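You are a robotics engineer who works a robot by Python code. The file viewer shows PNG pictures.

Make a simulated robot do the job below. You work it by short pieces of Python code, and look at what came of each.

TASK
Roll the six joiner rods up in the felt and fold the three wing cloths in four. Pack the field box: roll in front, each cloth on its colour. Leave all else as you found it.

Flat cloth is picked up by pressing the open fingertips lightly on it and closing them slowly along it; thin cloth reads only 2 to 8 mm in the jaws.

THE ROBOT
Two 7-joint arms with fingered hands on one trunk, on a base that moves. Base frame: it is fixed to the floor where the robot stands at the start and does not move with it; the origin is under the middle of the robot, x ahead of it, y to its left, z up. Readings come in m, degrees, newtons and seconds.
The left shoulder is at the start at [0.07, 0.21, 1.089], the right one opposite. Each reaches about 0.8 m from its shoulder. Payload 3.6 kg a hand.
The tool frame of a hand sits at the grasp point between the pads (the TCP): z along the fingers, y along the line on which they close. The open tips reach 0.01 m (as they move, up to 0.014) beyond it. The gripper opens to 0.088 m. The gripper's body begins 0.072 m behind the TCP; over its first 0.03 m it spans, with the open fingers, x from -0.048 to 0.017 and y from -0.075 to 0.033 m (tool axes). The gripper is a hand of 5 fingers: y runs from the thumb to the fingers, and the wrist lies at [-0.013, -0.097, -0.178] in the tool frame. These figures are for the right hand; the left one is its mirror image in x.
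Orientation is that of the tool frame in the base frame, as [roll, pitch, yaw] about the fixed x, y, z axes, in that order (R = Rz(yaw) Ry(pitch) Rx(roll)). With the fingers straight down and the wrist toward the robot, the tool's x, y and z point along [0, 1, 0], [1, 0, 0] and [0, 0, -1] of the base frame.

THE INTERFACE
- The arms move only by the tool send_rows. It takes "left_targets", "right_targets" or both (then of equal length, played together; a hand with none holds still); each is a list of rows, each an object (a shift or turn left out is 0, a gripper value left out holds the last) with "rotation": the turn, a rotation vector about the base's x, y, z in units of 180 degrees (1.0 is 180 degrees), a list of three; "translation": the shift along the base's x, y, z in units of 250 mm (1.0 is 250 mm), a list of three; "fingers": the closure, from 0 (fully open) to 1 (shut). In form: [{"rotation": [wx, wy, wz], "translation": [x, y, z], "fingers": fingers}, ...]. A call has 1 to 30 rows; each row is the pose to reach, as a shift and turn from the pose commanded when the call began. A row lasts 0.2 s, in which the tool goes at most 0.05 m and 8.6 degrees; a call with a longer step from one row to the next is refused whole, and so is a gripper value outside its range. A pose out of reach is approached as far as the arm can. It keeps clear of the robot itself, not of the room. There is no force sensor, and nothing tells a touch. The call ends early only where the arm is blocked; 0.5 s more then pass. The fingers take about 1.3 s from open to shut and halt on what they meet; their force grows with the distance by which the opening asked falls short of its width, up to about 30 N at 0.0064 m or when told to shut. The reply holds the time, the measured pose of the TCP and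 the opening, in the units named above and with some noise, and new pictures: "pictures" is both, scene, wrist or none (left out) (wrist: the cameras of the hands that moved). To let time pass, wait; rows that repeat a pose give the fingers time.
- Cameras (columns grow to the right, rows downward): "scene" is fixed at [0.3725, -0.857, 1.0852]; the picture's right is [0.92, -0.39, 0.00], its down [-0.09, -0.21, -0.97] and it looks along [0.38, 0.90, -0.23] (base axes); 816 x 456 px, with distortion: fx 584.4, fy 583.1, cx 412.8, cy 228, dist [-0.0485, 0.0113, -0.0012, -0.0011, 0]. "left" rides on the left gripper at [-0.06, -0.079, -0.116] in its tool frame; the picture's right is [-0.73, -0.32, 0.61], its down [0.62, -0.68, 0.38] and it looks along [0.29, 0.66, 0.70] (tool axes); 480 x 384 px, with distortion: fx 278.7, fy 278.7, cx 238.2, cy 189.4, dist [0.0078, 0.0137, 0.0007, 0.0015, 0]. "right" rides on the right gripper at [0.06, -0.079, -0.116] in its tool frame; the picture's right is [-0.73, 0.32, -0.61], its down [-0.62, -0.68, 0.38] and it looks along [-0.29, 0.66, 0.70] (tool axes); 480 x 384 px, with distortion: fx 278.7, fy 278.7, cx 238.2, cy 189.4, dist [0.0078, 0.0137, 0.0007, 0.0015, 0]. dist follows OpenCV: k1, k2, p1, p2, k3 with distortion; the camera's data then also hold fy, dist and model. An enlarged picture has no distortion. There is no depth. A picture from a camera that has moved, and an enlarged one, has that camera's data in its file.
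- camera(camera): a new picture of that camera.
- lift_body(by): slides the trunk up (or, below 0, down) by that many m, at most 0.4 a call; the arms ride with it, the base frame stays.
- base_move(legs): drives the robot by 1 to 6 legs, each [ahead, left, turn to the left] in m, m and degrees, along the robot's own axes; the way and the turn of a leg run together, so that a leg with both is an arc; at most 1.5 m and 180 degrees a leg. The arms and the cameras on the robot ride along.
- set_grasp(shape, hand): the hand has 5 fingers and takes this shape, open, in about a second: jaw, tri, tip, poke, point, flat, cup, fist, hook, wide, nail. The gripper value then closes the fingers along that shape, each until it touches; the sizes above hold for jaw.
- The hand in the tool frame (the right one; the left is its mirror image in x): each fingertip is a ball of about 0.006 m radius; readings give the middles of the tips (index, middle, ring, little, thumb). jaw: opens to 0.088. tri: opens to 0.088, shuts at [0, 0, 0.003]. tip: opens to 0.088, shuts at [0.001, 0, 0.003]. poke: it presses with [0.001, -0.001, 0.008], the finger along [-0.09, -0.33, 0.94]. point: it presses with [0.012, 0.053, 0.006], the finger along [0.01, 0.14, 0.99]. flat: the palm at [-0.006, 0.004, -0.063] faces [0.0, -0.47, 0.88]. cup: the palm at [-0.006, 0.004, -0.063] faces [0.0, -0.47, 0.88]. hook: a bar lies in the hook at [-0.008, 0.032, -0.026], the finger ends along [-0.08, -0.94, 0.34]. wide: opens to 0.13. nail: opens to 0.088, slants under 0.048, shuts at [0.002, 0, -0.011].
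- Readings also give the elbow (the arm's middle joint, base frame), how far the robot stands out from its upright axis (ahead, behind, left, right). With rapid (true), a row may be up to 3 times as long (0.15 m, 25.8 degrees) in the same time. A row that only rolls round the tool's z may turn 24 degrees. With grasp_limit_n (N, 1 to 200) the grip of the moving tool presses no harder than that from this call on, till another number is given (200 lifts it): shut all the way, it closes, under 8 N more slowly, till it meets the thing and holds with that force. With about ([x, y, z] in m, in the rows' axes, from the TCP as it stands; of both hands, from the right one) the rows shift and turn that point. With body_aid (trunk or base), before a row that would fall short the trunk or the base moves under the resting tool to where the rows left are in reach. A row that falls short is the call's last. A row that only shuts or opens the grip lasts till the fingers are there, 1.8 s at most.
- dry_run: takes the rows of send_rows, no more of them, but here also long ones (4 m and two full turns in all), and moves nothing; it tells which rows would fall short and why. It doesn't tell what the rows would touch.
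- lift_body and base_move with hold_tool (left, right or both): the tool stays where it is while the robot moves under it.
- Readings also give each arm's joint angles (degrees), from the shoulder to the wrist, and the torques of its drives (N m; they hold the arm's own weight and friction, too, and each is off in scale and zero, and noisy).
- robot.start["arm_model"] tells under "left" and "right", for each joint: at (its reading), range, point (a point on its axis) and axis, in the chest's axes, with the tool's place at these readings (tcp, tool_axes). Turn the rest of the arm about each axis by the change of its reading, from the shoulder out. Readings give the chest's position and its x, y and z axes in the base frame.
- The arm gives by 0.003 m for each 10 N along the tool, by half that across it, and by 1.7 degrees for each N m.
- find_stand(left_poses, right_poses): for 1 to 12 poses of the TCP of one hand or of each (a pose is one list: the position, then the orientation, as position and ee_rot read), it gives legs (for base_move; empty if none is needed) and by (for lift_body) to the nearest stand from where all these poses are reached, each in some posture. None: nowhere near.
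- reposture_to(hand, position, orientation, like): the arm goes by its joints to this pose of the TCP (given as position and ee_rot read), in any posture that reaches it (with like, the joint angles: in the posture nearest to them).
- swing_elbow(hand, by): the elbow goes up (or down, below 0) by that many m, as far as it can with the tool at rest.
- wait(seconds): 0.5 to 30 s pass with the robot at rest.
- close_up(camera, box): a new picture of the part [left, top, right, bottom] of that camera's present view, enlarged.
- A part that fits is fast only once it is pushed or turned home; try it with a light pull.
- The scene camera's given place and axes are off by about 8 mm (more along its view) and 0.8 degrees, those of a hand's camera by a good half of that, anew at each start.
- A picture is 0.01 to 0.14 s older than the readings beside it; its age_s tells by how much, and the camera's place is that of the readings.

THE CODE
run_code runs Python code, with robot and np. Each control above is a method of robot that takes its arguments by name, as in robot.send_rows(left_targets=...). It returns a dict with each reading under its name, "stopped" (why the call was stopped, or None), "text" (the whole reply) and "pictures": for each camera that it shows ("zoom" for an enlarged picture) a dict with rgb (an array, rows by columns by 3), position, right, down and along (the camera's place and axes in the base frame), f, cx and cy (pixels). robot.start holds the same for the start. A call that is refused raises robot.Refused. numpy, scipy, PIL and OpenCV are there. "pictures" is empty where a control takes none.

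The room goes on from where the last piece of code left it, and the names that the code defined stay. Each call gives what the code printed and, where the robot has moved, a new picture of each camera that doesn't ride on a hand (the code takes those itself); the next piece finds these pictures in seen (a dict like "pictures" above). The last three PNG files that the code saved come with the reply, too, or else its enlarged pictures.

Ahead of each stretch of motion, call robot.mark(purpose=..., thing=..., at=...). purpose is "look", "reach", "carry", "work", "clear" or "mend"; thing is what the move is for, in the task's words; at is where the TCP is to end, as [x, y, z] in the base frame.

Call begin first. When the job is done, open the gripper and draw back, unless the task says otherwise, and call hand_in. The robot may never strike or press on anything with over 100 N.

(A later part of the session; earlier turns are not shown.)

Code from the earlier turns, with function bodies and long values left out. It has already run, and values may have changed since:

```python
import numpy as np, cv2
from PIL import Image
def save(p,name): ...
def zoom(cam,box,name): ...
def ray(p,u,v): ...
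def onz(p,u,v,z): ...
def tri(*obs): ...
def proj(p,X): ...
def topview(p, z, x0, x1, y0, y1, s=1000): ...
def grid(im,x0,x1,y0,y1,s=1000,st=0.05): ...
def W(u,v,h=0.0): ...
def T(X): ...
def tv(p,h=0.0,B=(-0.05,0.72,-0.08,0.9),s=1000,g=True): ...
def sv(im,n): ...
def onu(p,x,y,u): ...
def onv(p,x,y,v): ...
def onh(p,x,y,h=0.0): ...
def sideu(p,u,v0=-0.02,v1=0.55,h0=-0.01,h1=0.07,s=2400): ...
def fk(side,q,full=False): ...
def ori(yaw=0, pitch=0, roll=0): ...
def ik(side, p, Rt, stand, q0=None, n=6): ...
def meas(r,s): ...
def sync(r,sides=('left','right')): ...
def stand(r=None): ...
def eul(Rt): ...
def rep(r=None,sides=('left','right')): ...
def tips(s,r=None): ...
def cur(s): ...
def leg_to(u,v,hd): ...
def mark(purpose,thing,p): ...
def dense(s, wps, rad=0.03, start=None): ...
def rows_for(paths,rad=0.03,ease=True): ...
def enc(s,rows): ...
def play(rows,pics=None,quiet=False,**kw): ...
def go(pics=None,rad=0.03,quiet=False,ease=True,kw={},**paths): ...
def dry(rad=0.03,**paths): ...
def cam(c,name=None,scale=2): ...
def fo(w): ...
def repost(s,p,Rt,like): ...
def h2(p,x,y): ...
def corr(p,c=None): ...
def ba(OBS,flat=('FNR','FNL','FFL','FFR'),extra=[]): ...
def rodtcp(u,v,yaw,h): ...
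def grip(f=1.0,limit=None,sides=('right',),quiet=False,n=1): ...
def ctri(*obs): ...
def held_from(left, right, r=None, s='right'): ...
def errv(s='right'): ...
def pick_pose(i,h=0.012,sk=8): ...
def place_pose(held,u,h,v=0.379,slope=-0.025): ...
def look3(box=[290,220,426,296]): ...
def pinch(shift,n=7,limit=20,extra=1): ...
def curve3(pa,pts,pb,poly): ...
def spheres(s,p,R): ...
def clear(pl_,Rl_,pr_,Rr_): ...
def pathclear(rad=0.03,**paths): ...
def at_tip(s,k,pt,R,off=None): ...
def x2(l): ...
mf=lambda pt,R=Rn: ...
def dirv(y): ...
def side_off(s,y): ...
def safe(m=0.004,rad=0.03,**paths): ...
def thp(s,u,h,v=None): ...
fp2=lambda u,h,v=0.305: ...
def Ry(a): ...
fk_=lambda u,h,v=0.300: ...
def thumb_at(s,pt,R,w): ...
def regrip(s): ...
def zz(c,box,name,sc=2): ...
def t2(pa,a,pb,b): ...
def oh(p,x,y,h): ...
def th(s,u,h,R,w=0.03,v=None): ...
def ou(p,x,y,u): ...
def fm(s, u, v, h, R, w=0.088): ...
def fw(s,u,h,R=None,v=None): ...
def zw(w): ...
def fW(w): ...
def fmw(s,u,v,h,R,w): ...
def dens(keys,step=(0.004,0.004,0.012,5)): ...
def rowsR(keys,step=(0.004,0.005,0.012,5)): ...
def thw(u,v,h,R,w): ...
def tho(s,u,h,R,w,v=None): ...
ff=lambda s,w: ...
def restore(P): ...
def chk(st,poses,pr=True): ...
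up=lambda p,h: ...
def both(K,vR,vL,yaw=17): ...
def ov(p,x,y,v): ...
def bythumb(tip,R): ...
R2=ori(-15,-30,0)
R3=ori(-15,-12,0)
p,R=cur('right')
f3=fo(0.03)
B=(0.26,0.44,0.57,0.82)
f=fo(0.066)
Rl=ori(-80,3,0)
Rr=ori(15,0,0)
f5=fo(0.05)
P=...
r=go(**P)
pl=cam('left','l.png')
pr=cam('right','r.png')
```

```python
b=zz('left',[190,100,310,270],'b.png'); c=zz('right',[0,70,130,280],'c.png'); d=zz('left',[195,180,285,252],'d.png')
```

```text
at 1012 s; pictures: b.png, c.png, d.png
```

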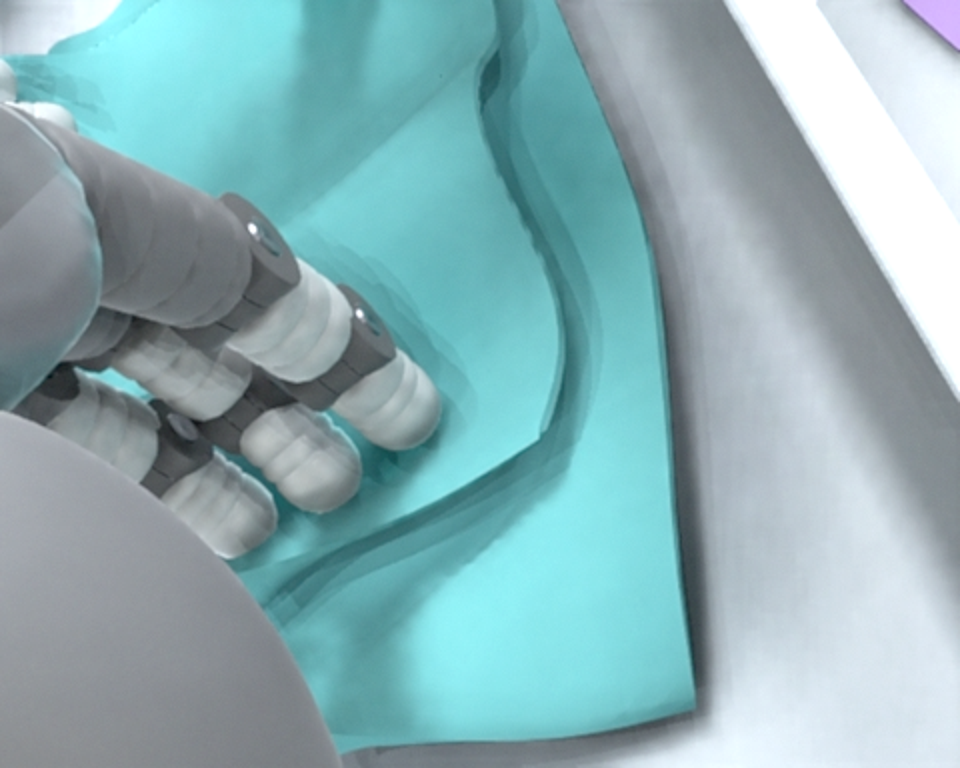

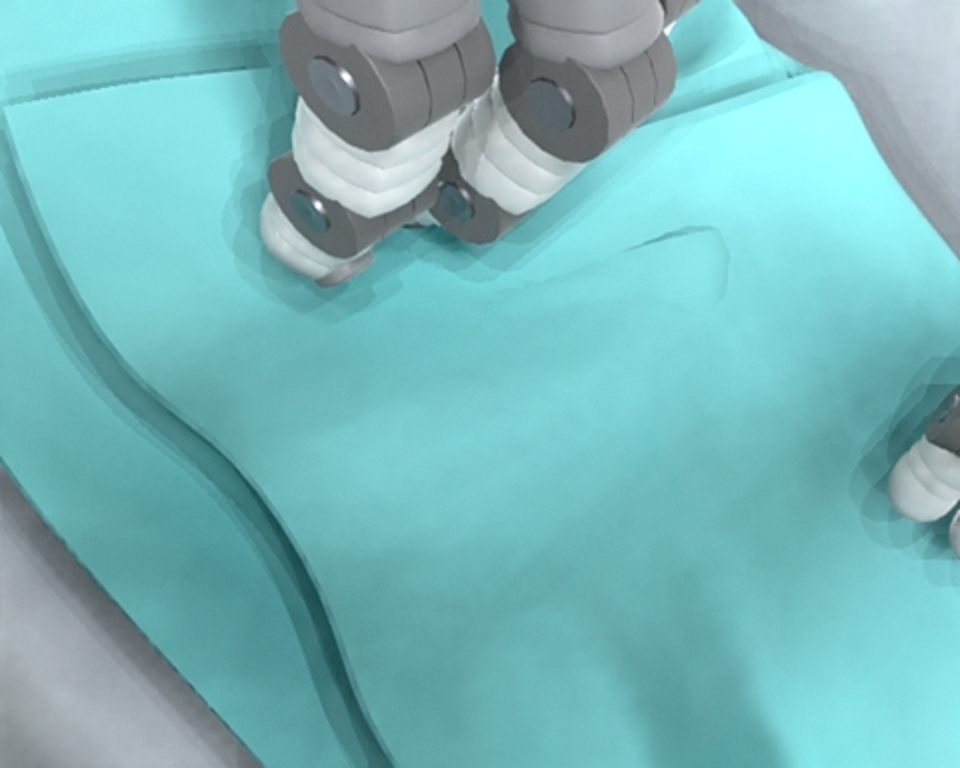

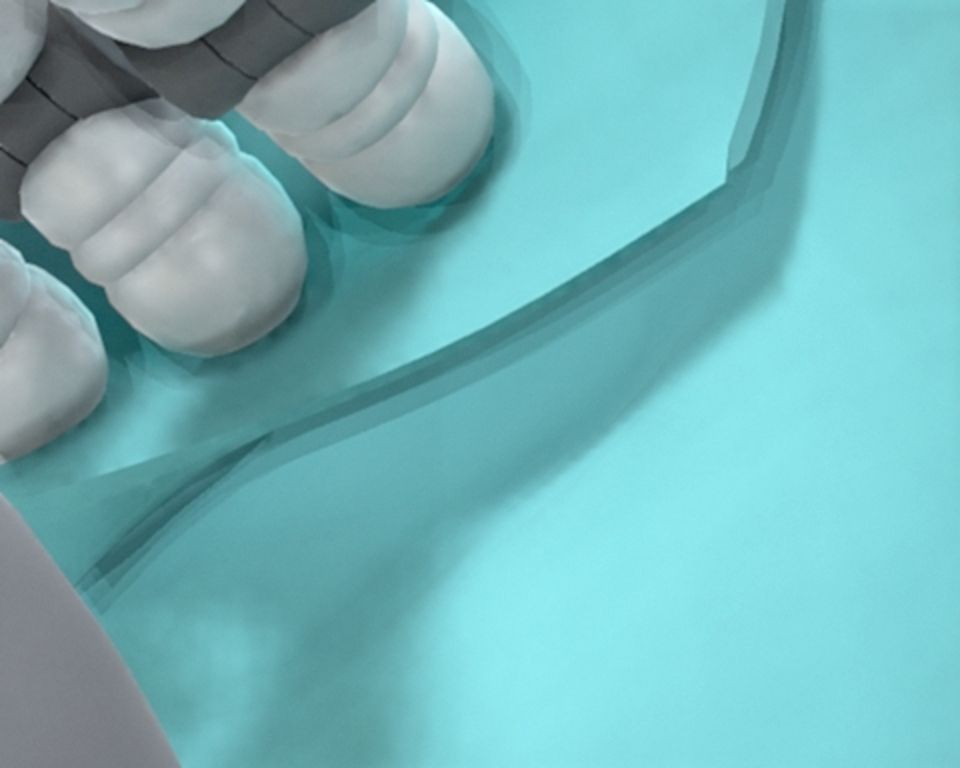

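```python
e=zz('left',[205,25,305,125],'e.png')
print('fold corner',t2(b,(543,437),c,(5,103)))
for px in [(474,82),(492,130),(505,205),(500,245),(515,290),(533,350),(527,395)]: print('top',px,oh(pl,*px,0.018))
for px in [(474,82),(520,160),(560,255),(582,360),(595,512)]: print('bottom',px,oh(pl,*px,0.010))
for px in [(345,768),(280,655),(190,530),(165,465),(115,390),(40,310),(2,225)]: print('topR',px,oh(pr,*px,0.018))
```

```text
fold corner (array([0.3144, 0.7428, 0.0249]), np.float64(0.0021))
top (474, 82) [0.2974 0.592  0.018 ]
top (492, 130) [0.2984 0.6271 0.018 ]
top (505, 205) [0.3045 0.6667 0.018 ]
top (500, 245) [0.3111 0.6815 0.018 ]
top (515, 290) [0.3116 0.7023 0.018 ]
top (533, 350) [0.3127 0.7259 0.018 ]
top (527, 395) [0.3189 0.7381 0.018 ]
bottom (474, 82) [0.2995 0.5771 0.01  ]
bottom (520, 160) [0.2953 0.6415 0.01  ]
bottom (560, 255) [0.2962 0.6933 0.01  ]
bottom (582, 360) [0.3028 0.7322 0.01  ]
bottom (595, 512) [0.3148 0.7734 0.01  ]
topR (345, 768) [0.2948 0.6227 0.018 ]
topR (280, 655) [0.2994 0.6461 0.018 ]
topR (190, 530) [0.3023 0.6747 0.018 ]
topR (165, 465) [0.3067 0.6871 0.018 ]
topR (115, 390) [0.3091 0.7039 0.018 ]
topR (40, 310) [0.3089 0.7232 0.018 ]
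topR (2, 225) [0.3142 0.7406 0.018 ]
at 1012 s; pictures: e.png
```

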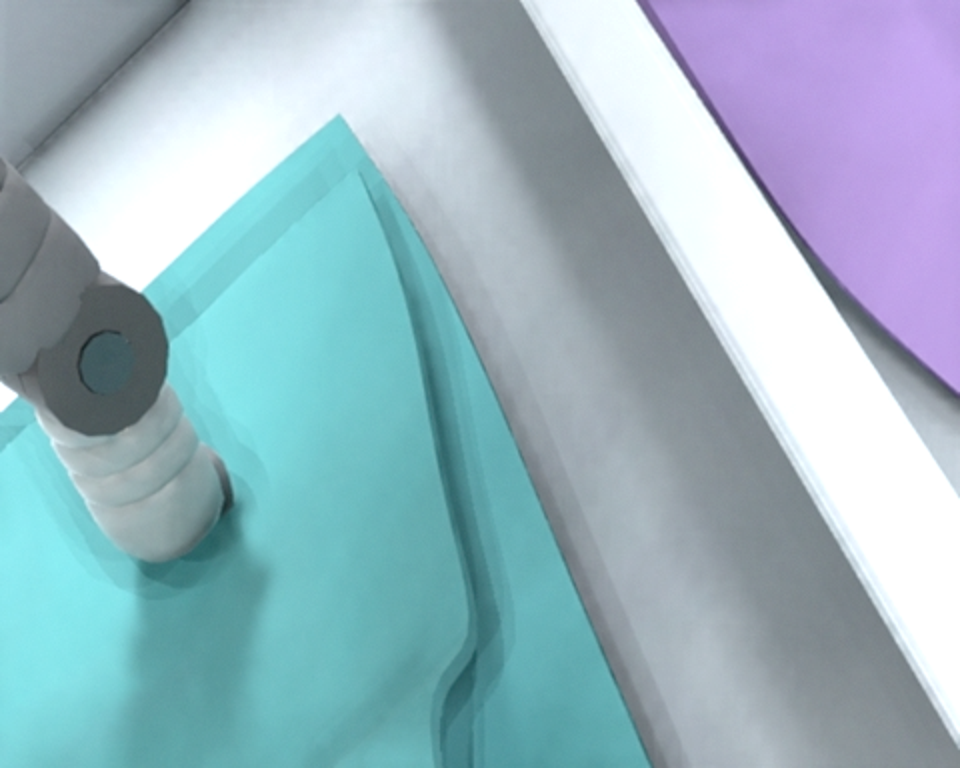

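```python
mark('clear','teal wing cloth',(0.30,0.68,0.16))
f7=fo(0.07)
P=dict(left=[((0.3335,0.763,0.075),Rl,f,0.014),((0.31,0.775,0.13),ori(-45,0,0),f7,0.025),((0.29,0.775,0.16),ori(-12,2,0),f7,0.025)],
       right=[((0.360,0.633,0.075),Rr,f5,0.014),((0.325,0.605,0.13),ori(14,0,0),f7,0.025),((0.29,0.59,0.16),ori(12,2,0),f7,0.025)])
safe(**P); r=dry(**P); assert 'every row' in r['text']
r=go(**P)
pl=cam('left','l.png'); pr=cam('right','r.png'); a=zz('scene',[440,180,600,230],'a.png')
B=(0.25,0.61,0.54,0.84)
sv(np.hstack([tv(corr(pl),0.02,B,2400),tv(corr(pr),0.02,B,2400)]),'t.png')
```

```text
clear 0.041
14 rows: every row is in reach
left fingertips at the last pose, as now bent (base frame): [[0.991, 0.226, 0.976], [0.998, 0.238, 0.976], [1.007, 0.249, 0.979], [1.016, 0.259, 0.991], [0.928, 0.274, 0.979]]
right fingertips at the last pose, as now bent (base frame): [[0.923, 0.08, 0.977], [0.921, 0.066, 0.977], [0.919, 0.052, 0.98], [0.919, 0.039, 0.99], [0.861, 0.085, 0.979]]
t 1016.0 stopped None stand [-0.283  0.648  0.1    1.24 ]
  left at [0.2889 0.7747 0.1599] [-12.2   1.7   0.1] err [-1.1 -0.3 -0.1] w 0.0703 q [101, 39, -118, 103, 58, -49, 69]
  right at [0.2906 0.5911 0.16  ] [12.1  2.1  0.1] err [0.6 1.1 0. ] w 0.0717 q [77, 32, -87, 99, 48, -69, 61]
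at 1016 s; pictures: scene, r.png, a.png, t.png
```

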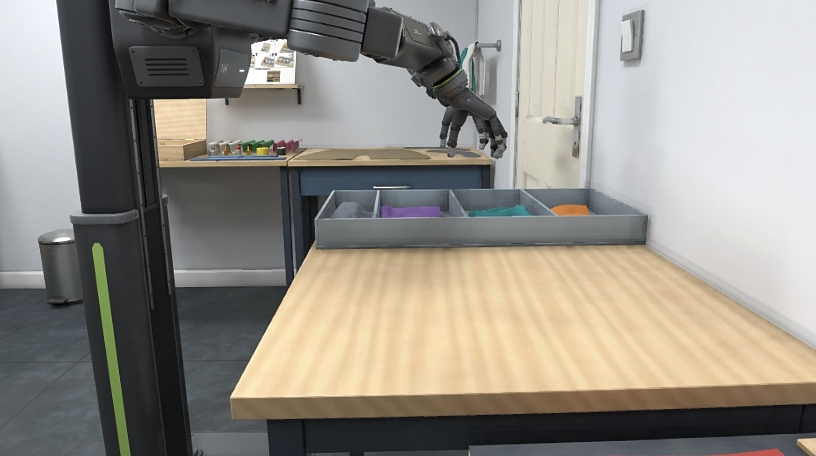

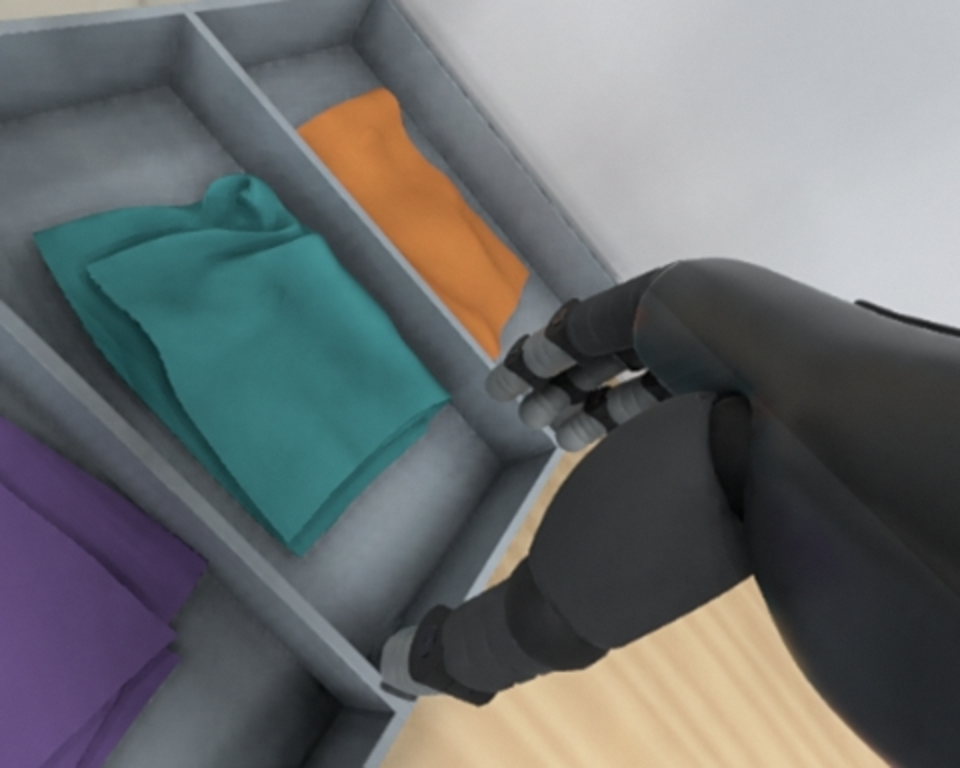

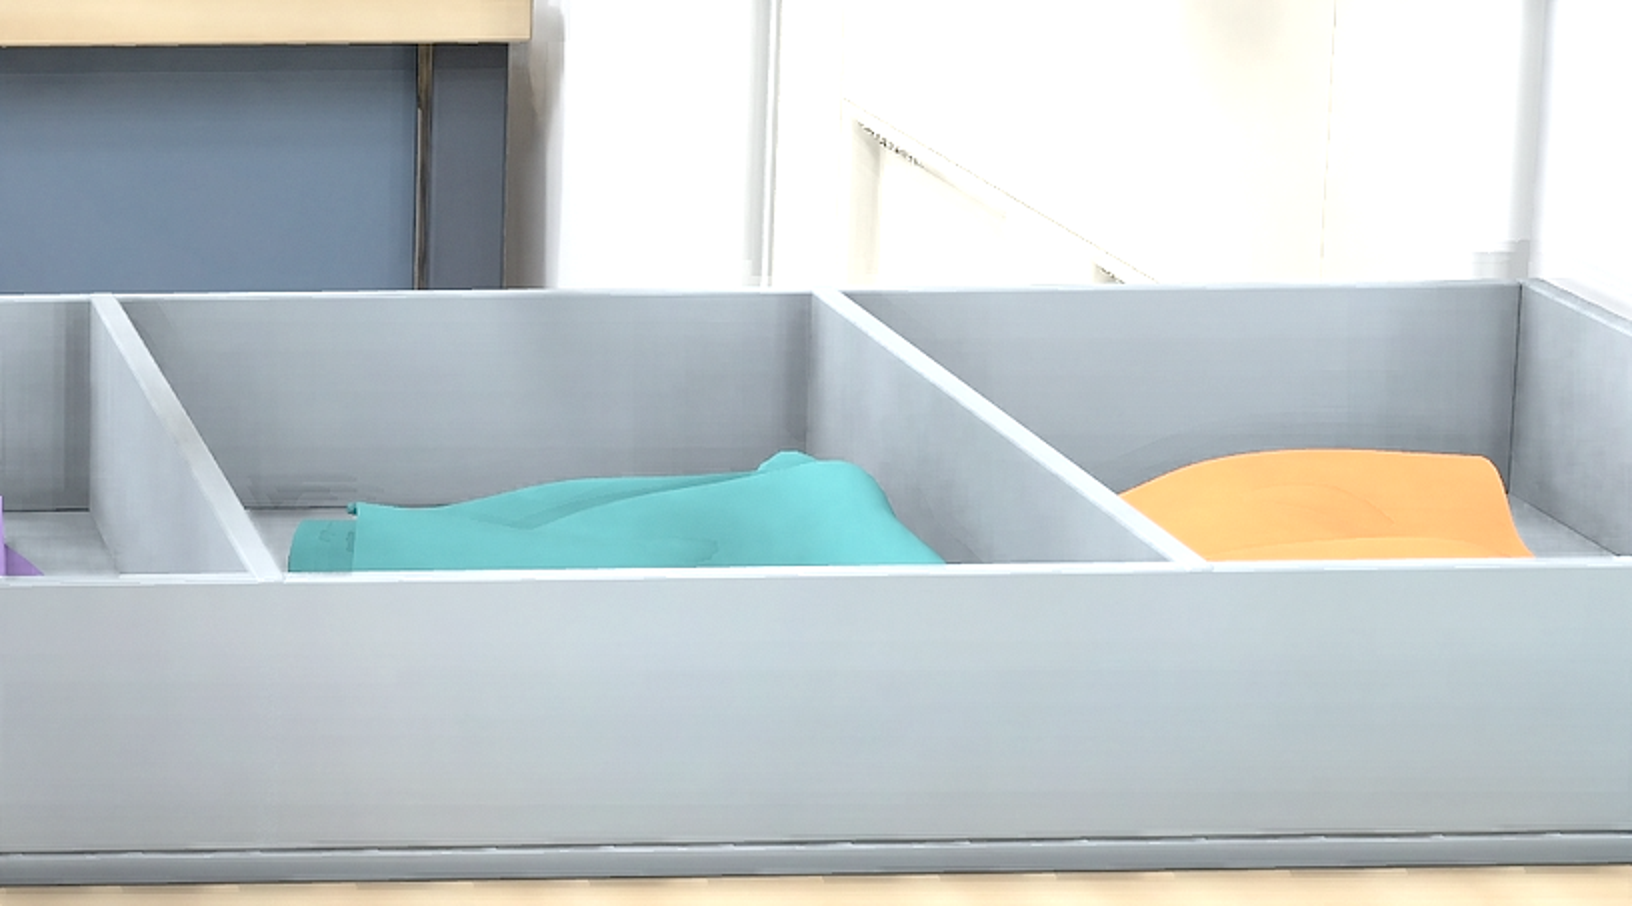

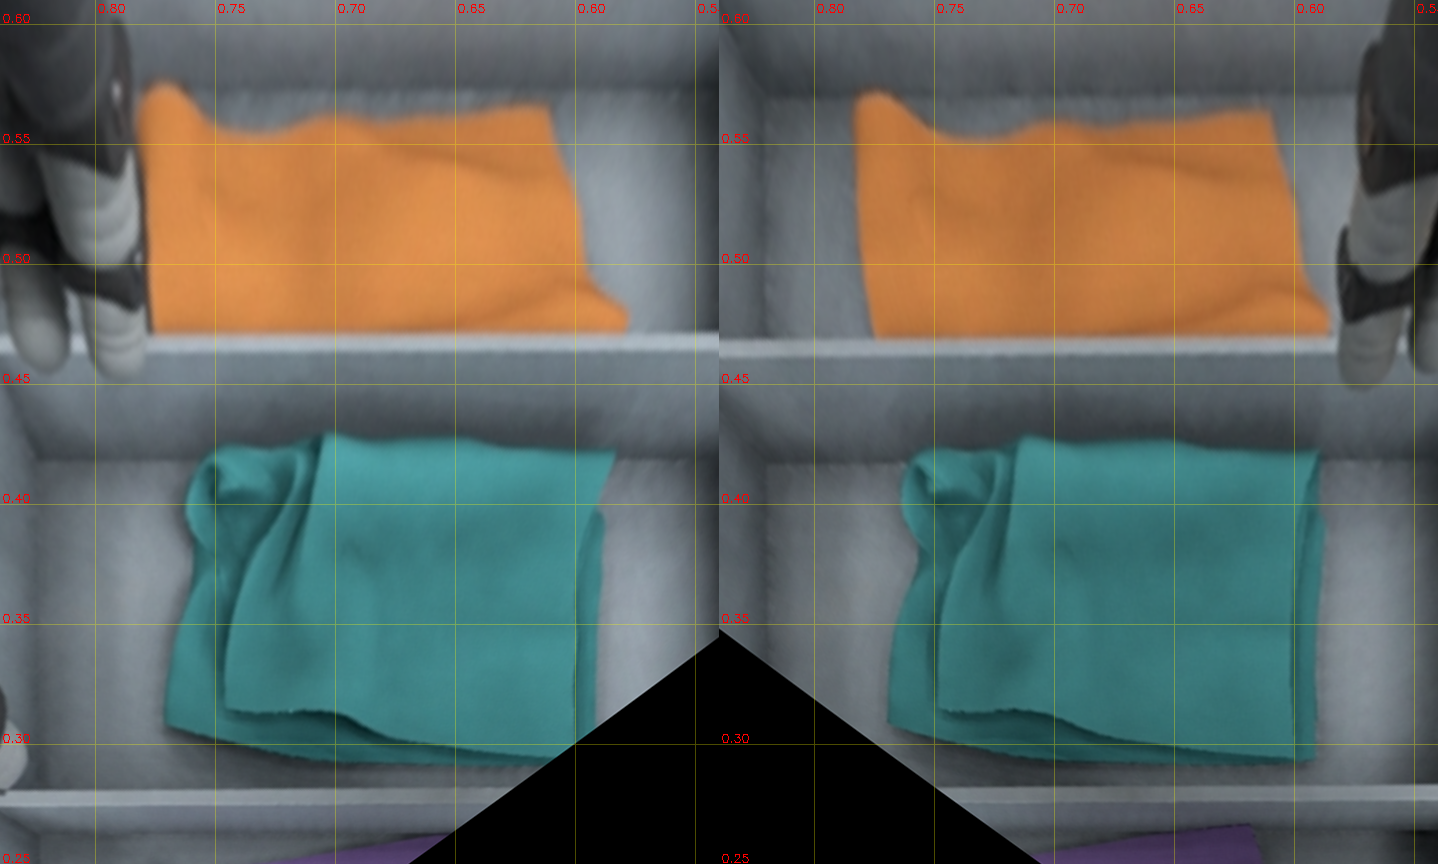

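```python
mark('clear','field box',(-0.03,0.68,0.17))
P=dict(left=[((0.24,0.78,0.17),ori(-10,2,0),0.0,0.015)],right=[((0.24,0.58,0.17),ori(10,2,0),0.0,0.015)])
safe(**P); r=dry(**P); assert 'every row' in r['text']
r=go(**P)
r=robot.base_move(legs=[[-0.27,0,0]]); sync(r); rep(r); print(r['stopped'])
pl=cam('left','l.png'); pr=cam('right','r.png')
B=(-0.03,0.32,0.50,0.86)
sv(np.hstack([tv(corr(pl),0.02,B,2200),tv(corr(pr),0.02,B,2200)]),'t.png')
```

```text
clear 0.042
5 rows: every row is in reach
left fingertips at the last pose, as now bent (base frame): [[0.949, 0.249, 0.986], [0.956, 0.263, 0.985], [0.963, 0.273, 0.989], [0.97, 0.284, 1.001], [0.881, 0.297, 0.989]]
right fingertips at the last pose, as now bent (base frame): [[0.882, 0.086, 0.986], [0.88, 0.072, 0.987], [0.877, 0.058, 0.989], [0.874, 0.047, 1.002], [0.801, 0.098, 0.989]]
t 1017.5 stopped None stand [-0.283  0.648  0.1    1.242]
  left at [0.238  0.78   0.1683] [-10.4   1.7  -0. ] err [-2.  -0.  -1.7] w 0.0827 q [102, 44, -118, 116, 52, -56, 78]
  right at [0.2421 0.5799 0.1695] [10.2  1.8 -0.1] err [ 2.1 -0.1 -0.5] w 0.0828 q [83, 37, -94, 112, 48, -71, 73]
t 1019.6 stopped None stand [-0.548  0.646  0.3    1.239]
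  left at [-0.0294  0.7811  0.1665] [-10.    1.9   0. ] err [0. 0. 0.] w 0.0827 q [102, 44, -118, 116, 52, -55, 78]
  right at [-0.0269  0.5823  0.167 ] [10.5  2.   0.1] err [0. 0. 0.] w 0.0828 q [83, 37, -94, 112, 48, -71, 73]
None
at 1020 s; pictures: scene, l.png, r.png, t.png
```

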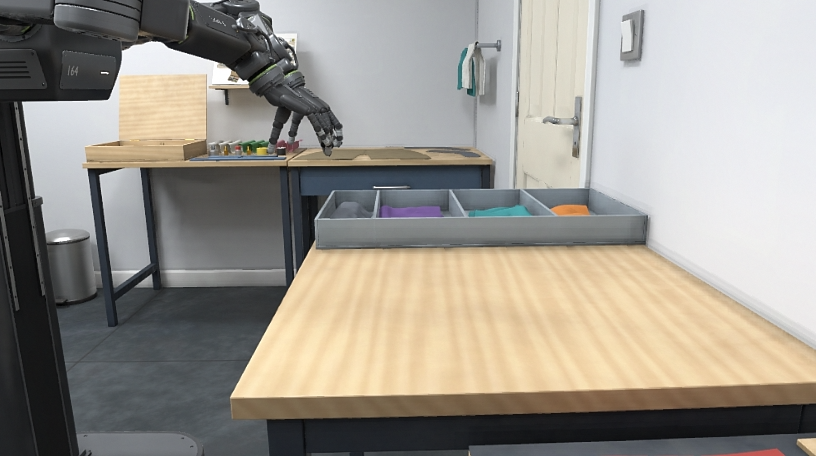

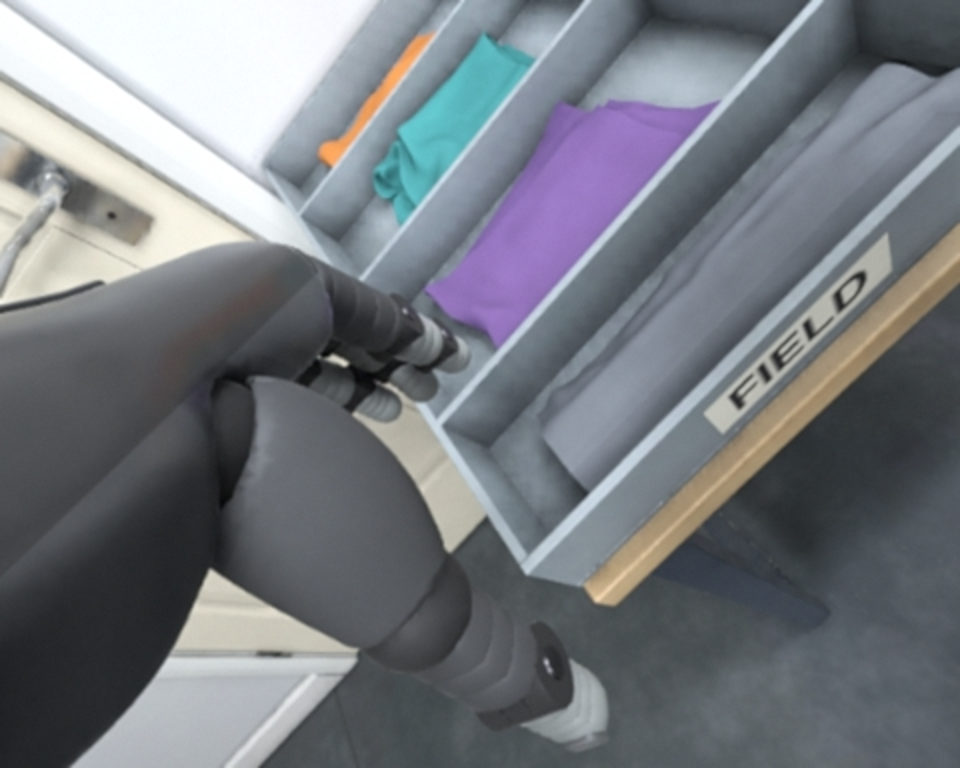

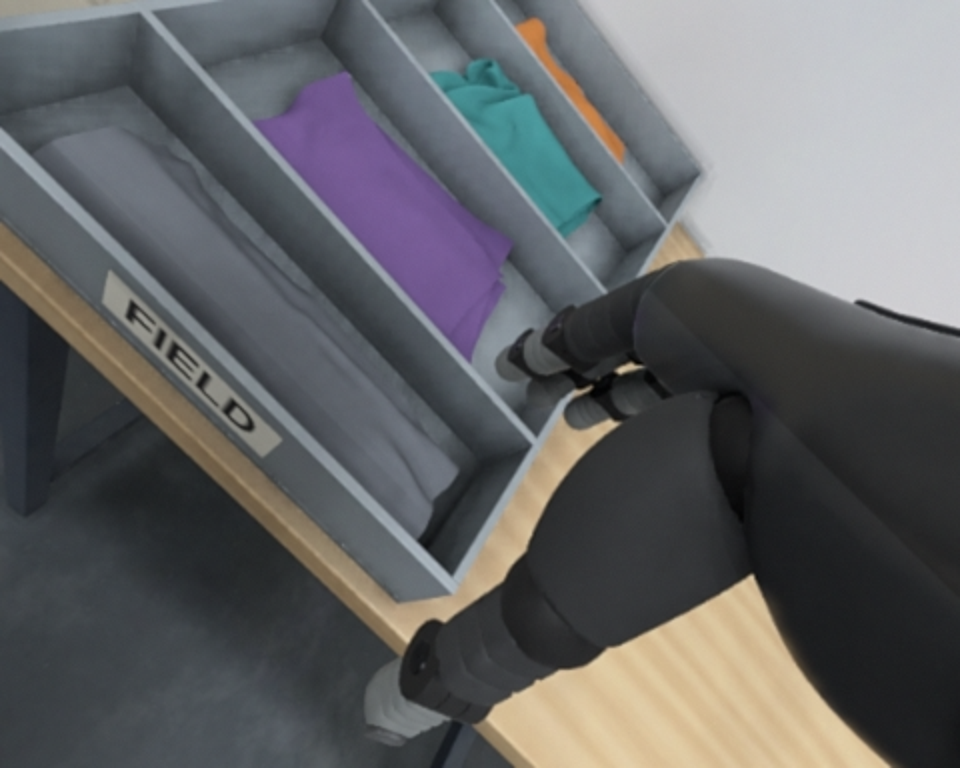

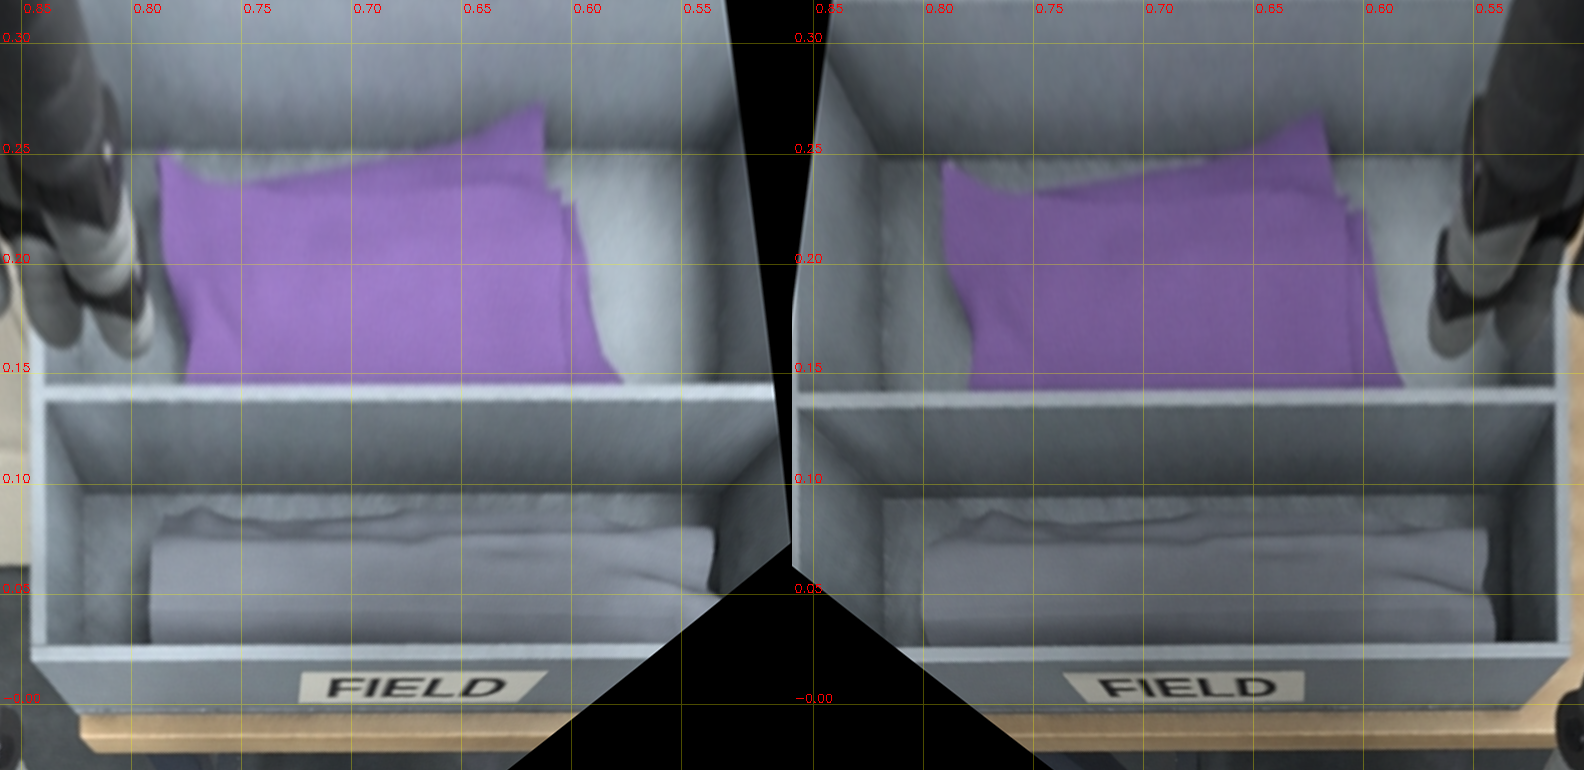

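```python
p0=robot.start['pictures']['scene']['rgb']; p1=cam('scene')['rgb']
im=Image.fromarray(np.vstack([p0,p1])); im.resize((int(im.width*1.5),int(im.height*1.5)),Image.BICUBIC).save('cmp.png')
b=zz('right',[0,30,260,310],'b.png'); c=zz('left',[240,10,480,270],'c.png')
```

```text
at 1020 s; pictures: cmp.png, b.png, c.png
```

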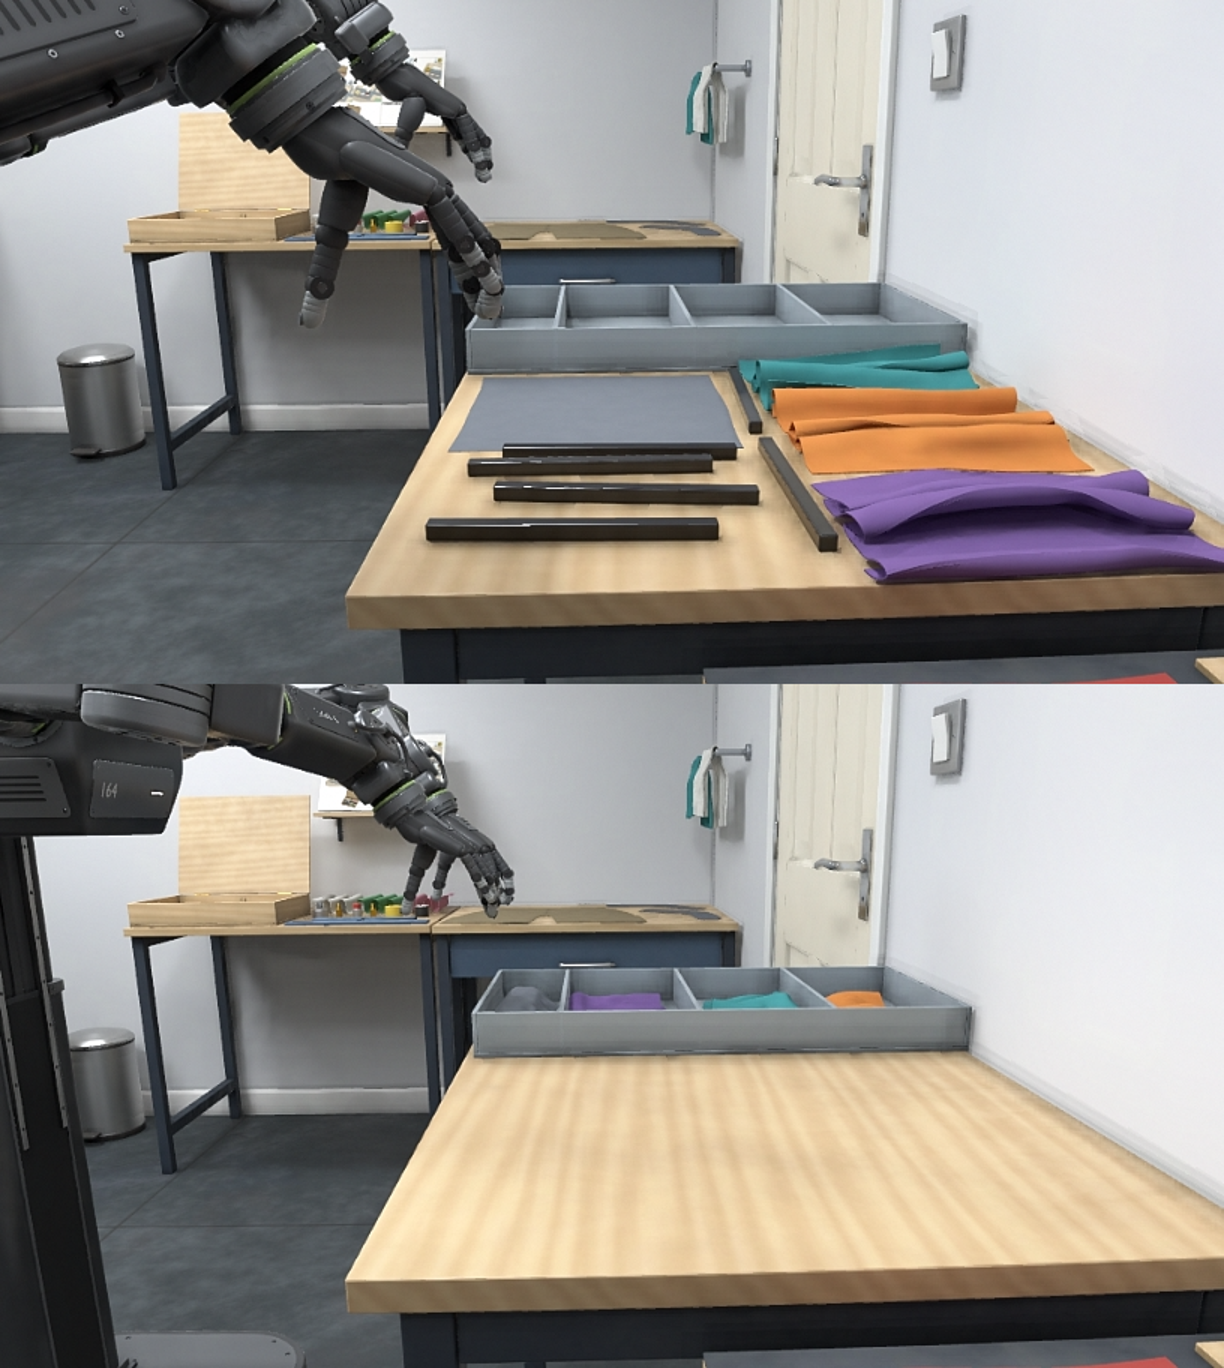

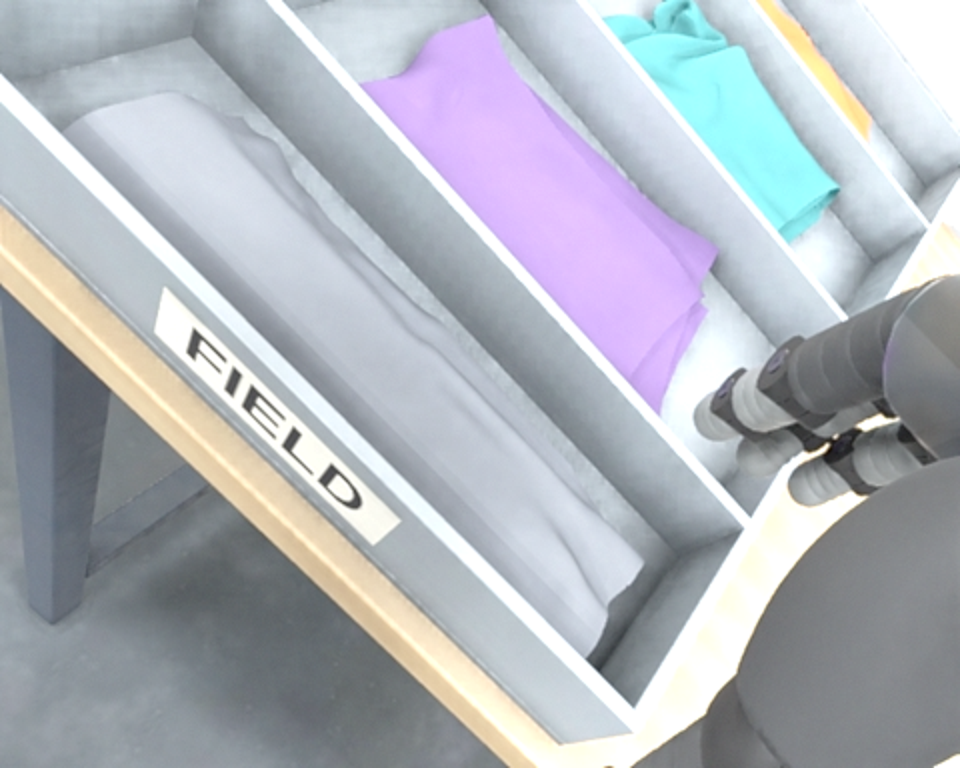

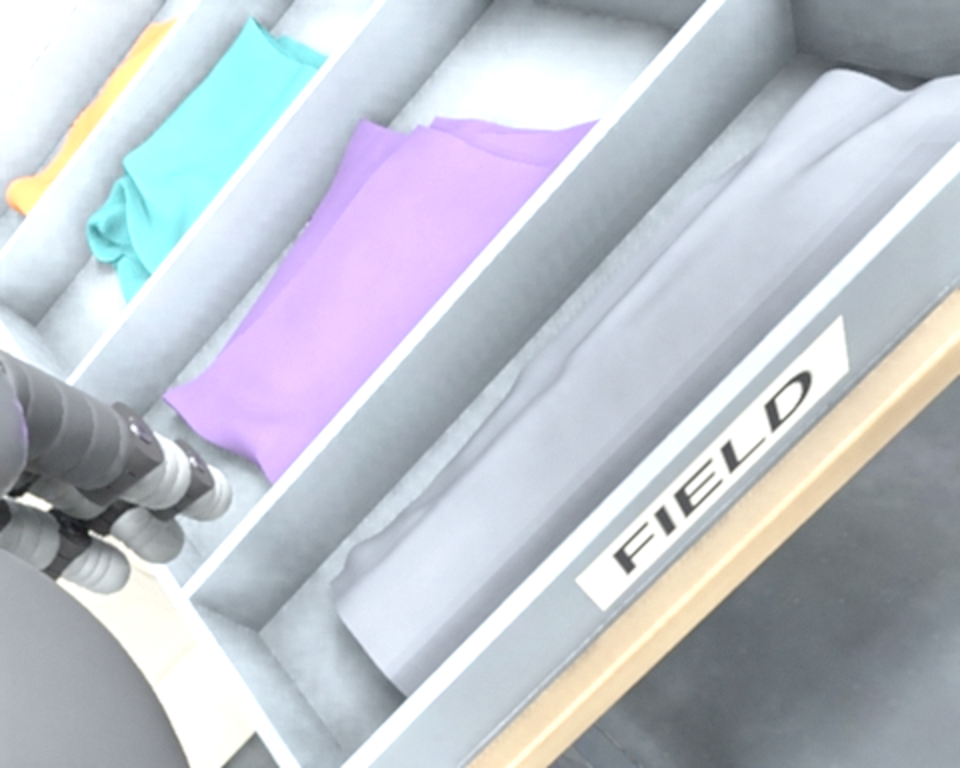

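Request:
hand_in()

```text
Handed in.
```

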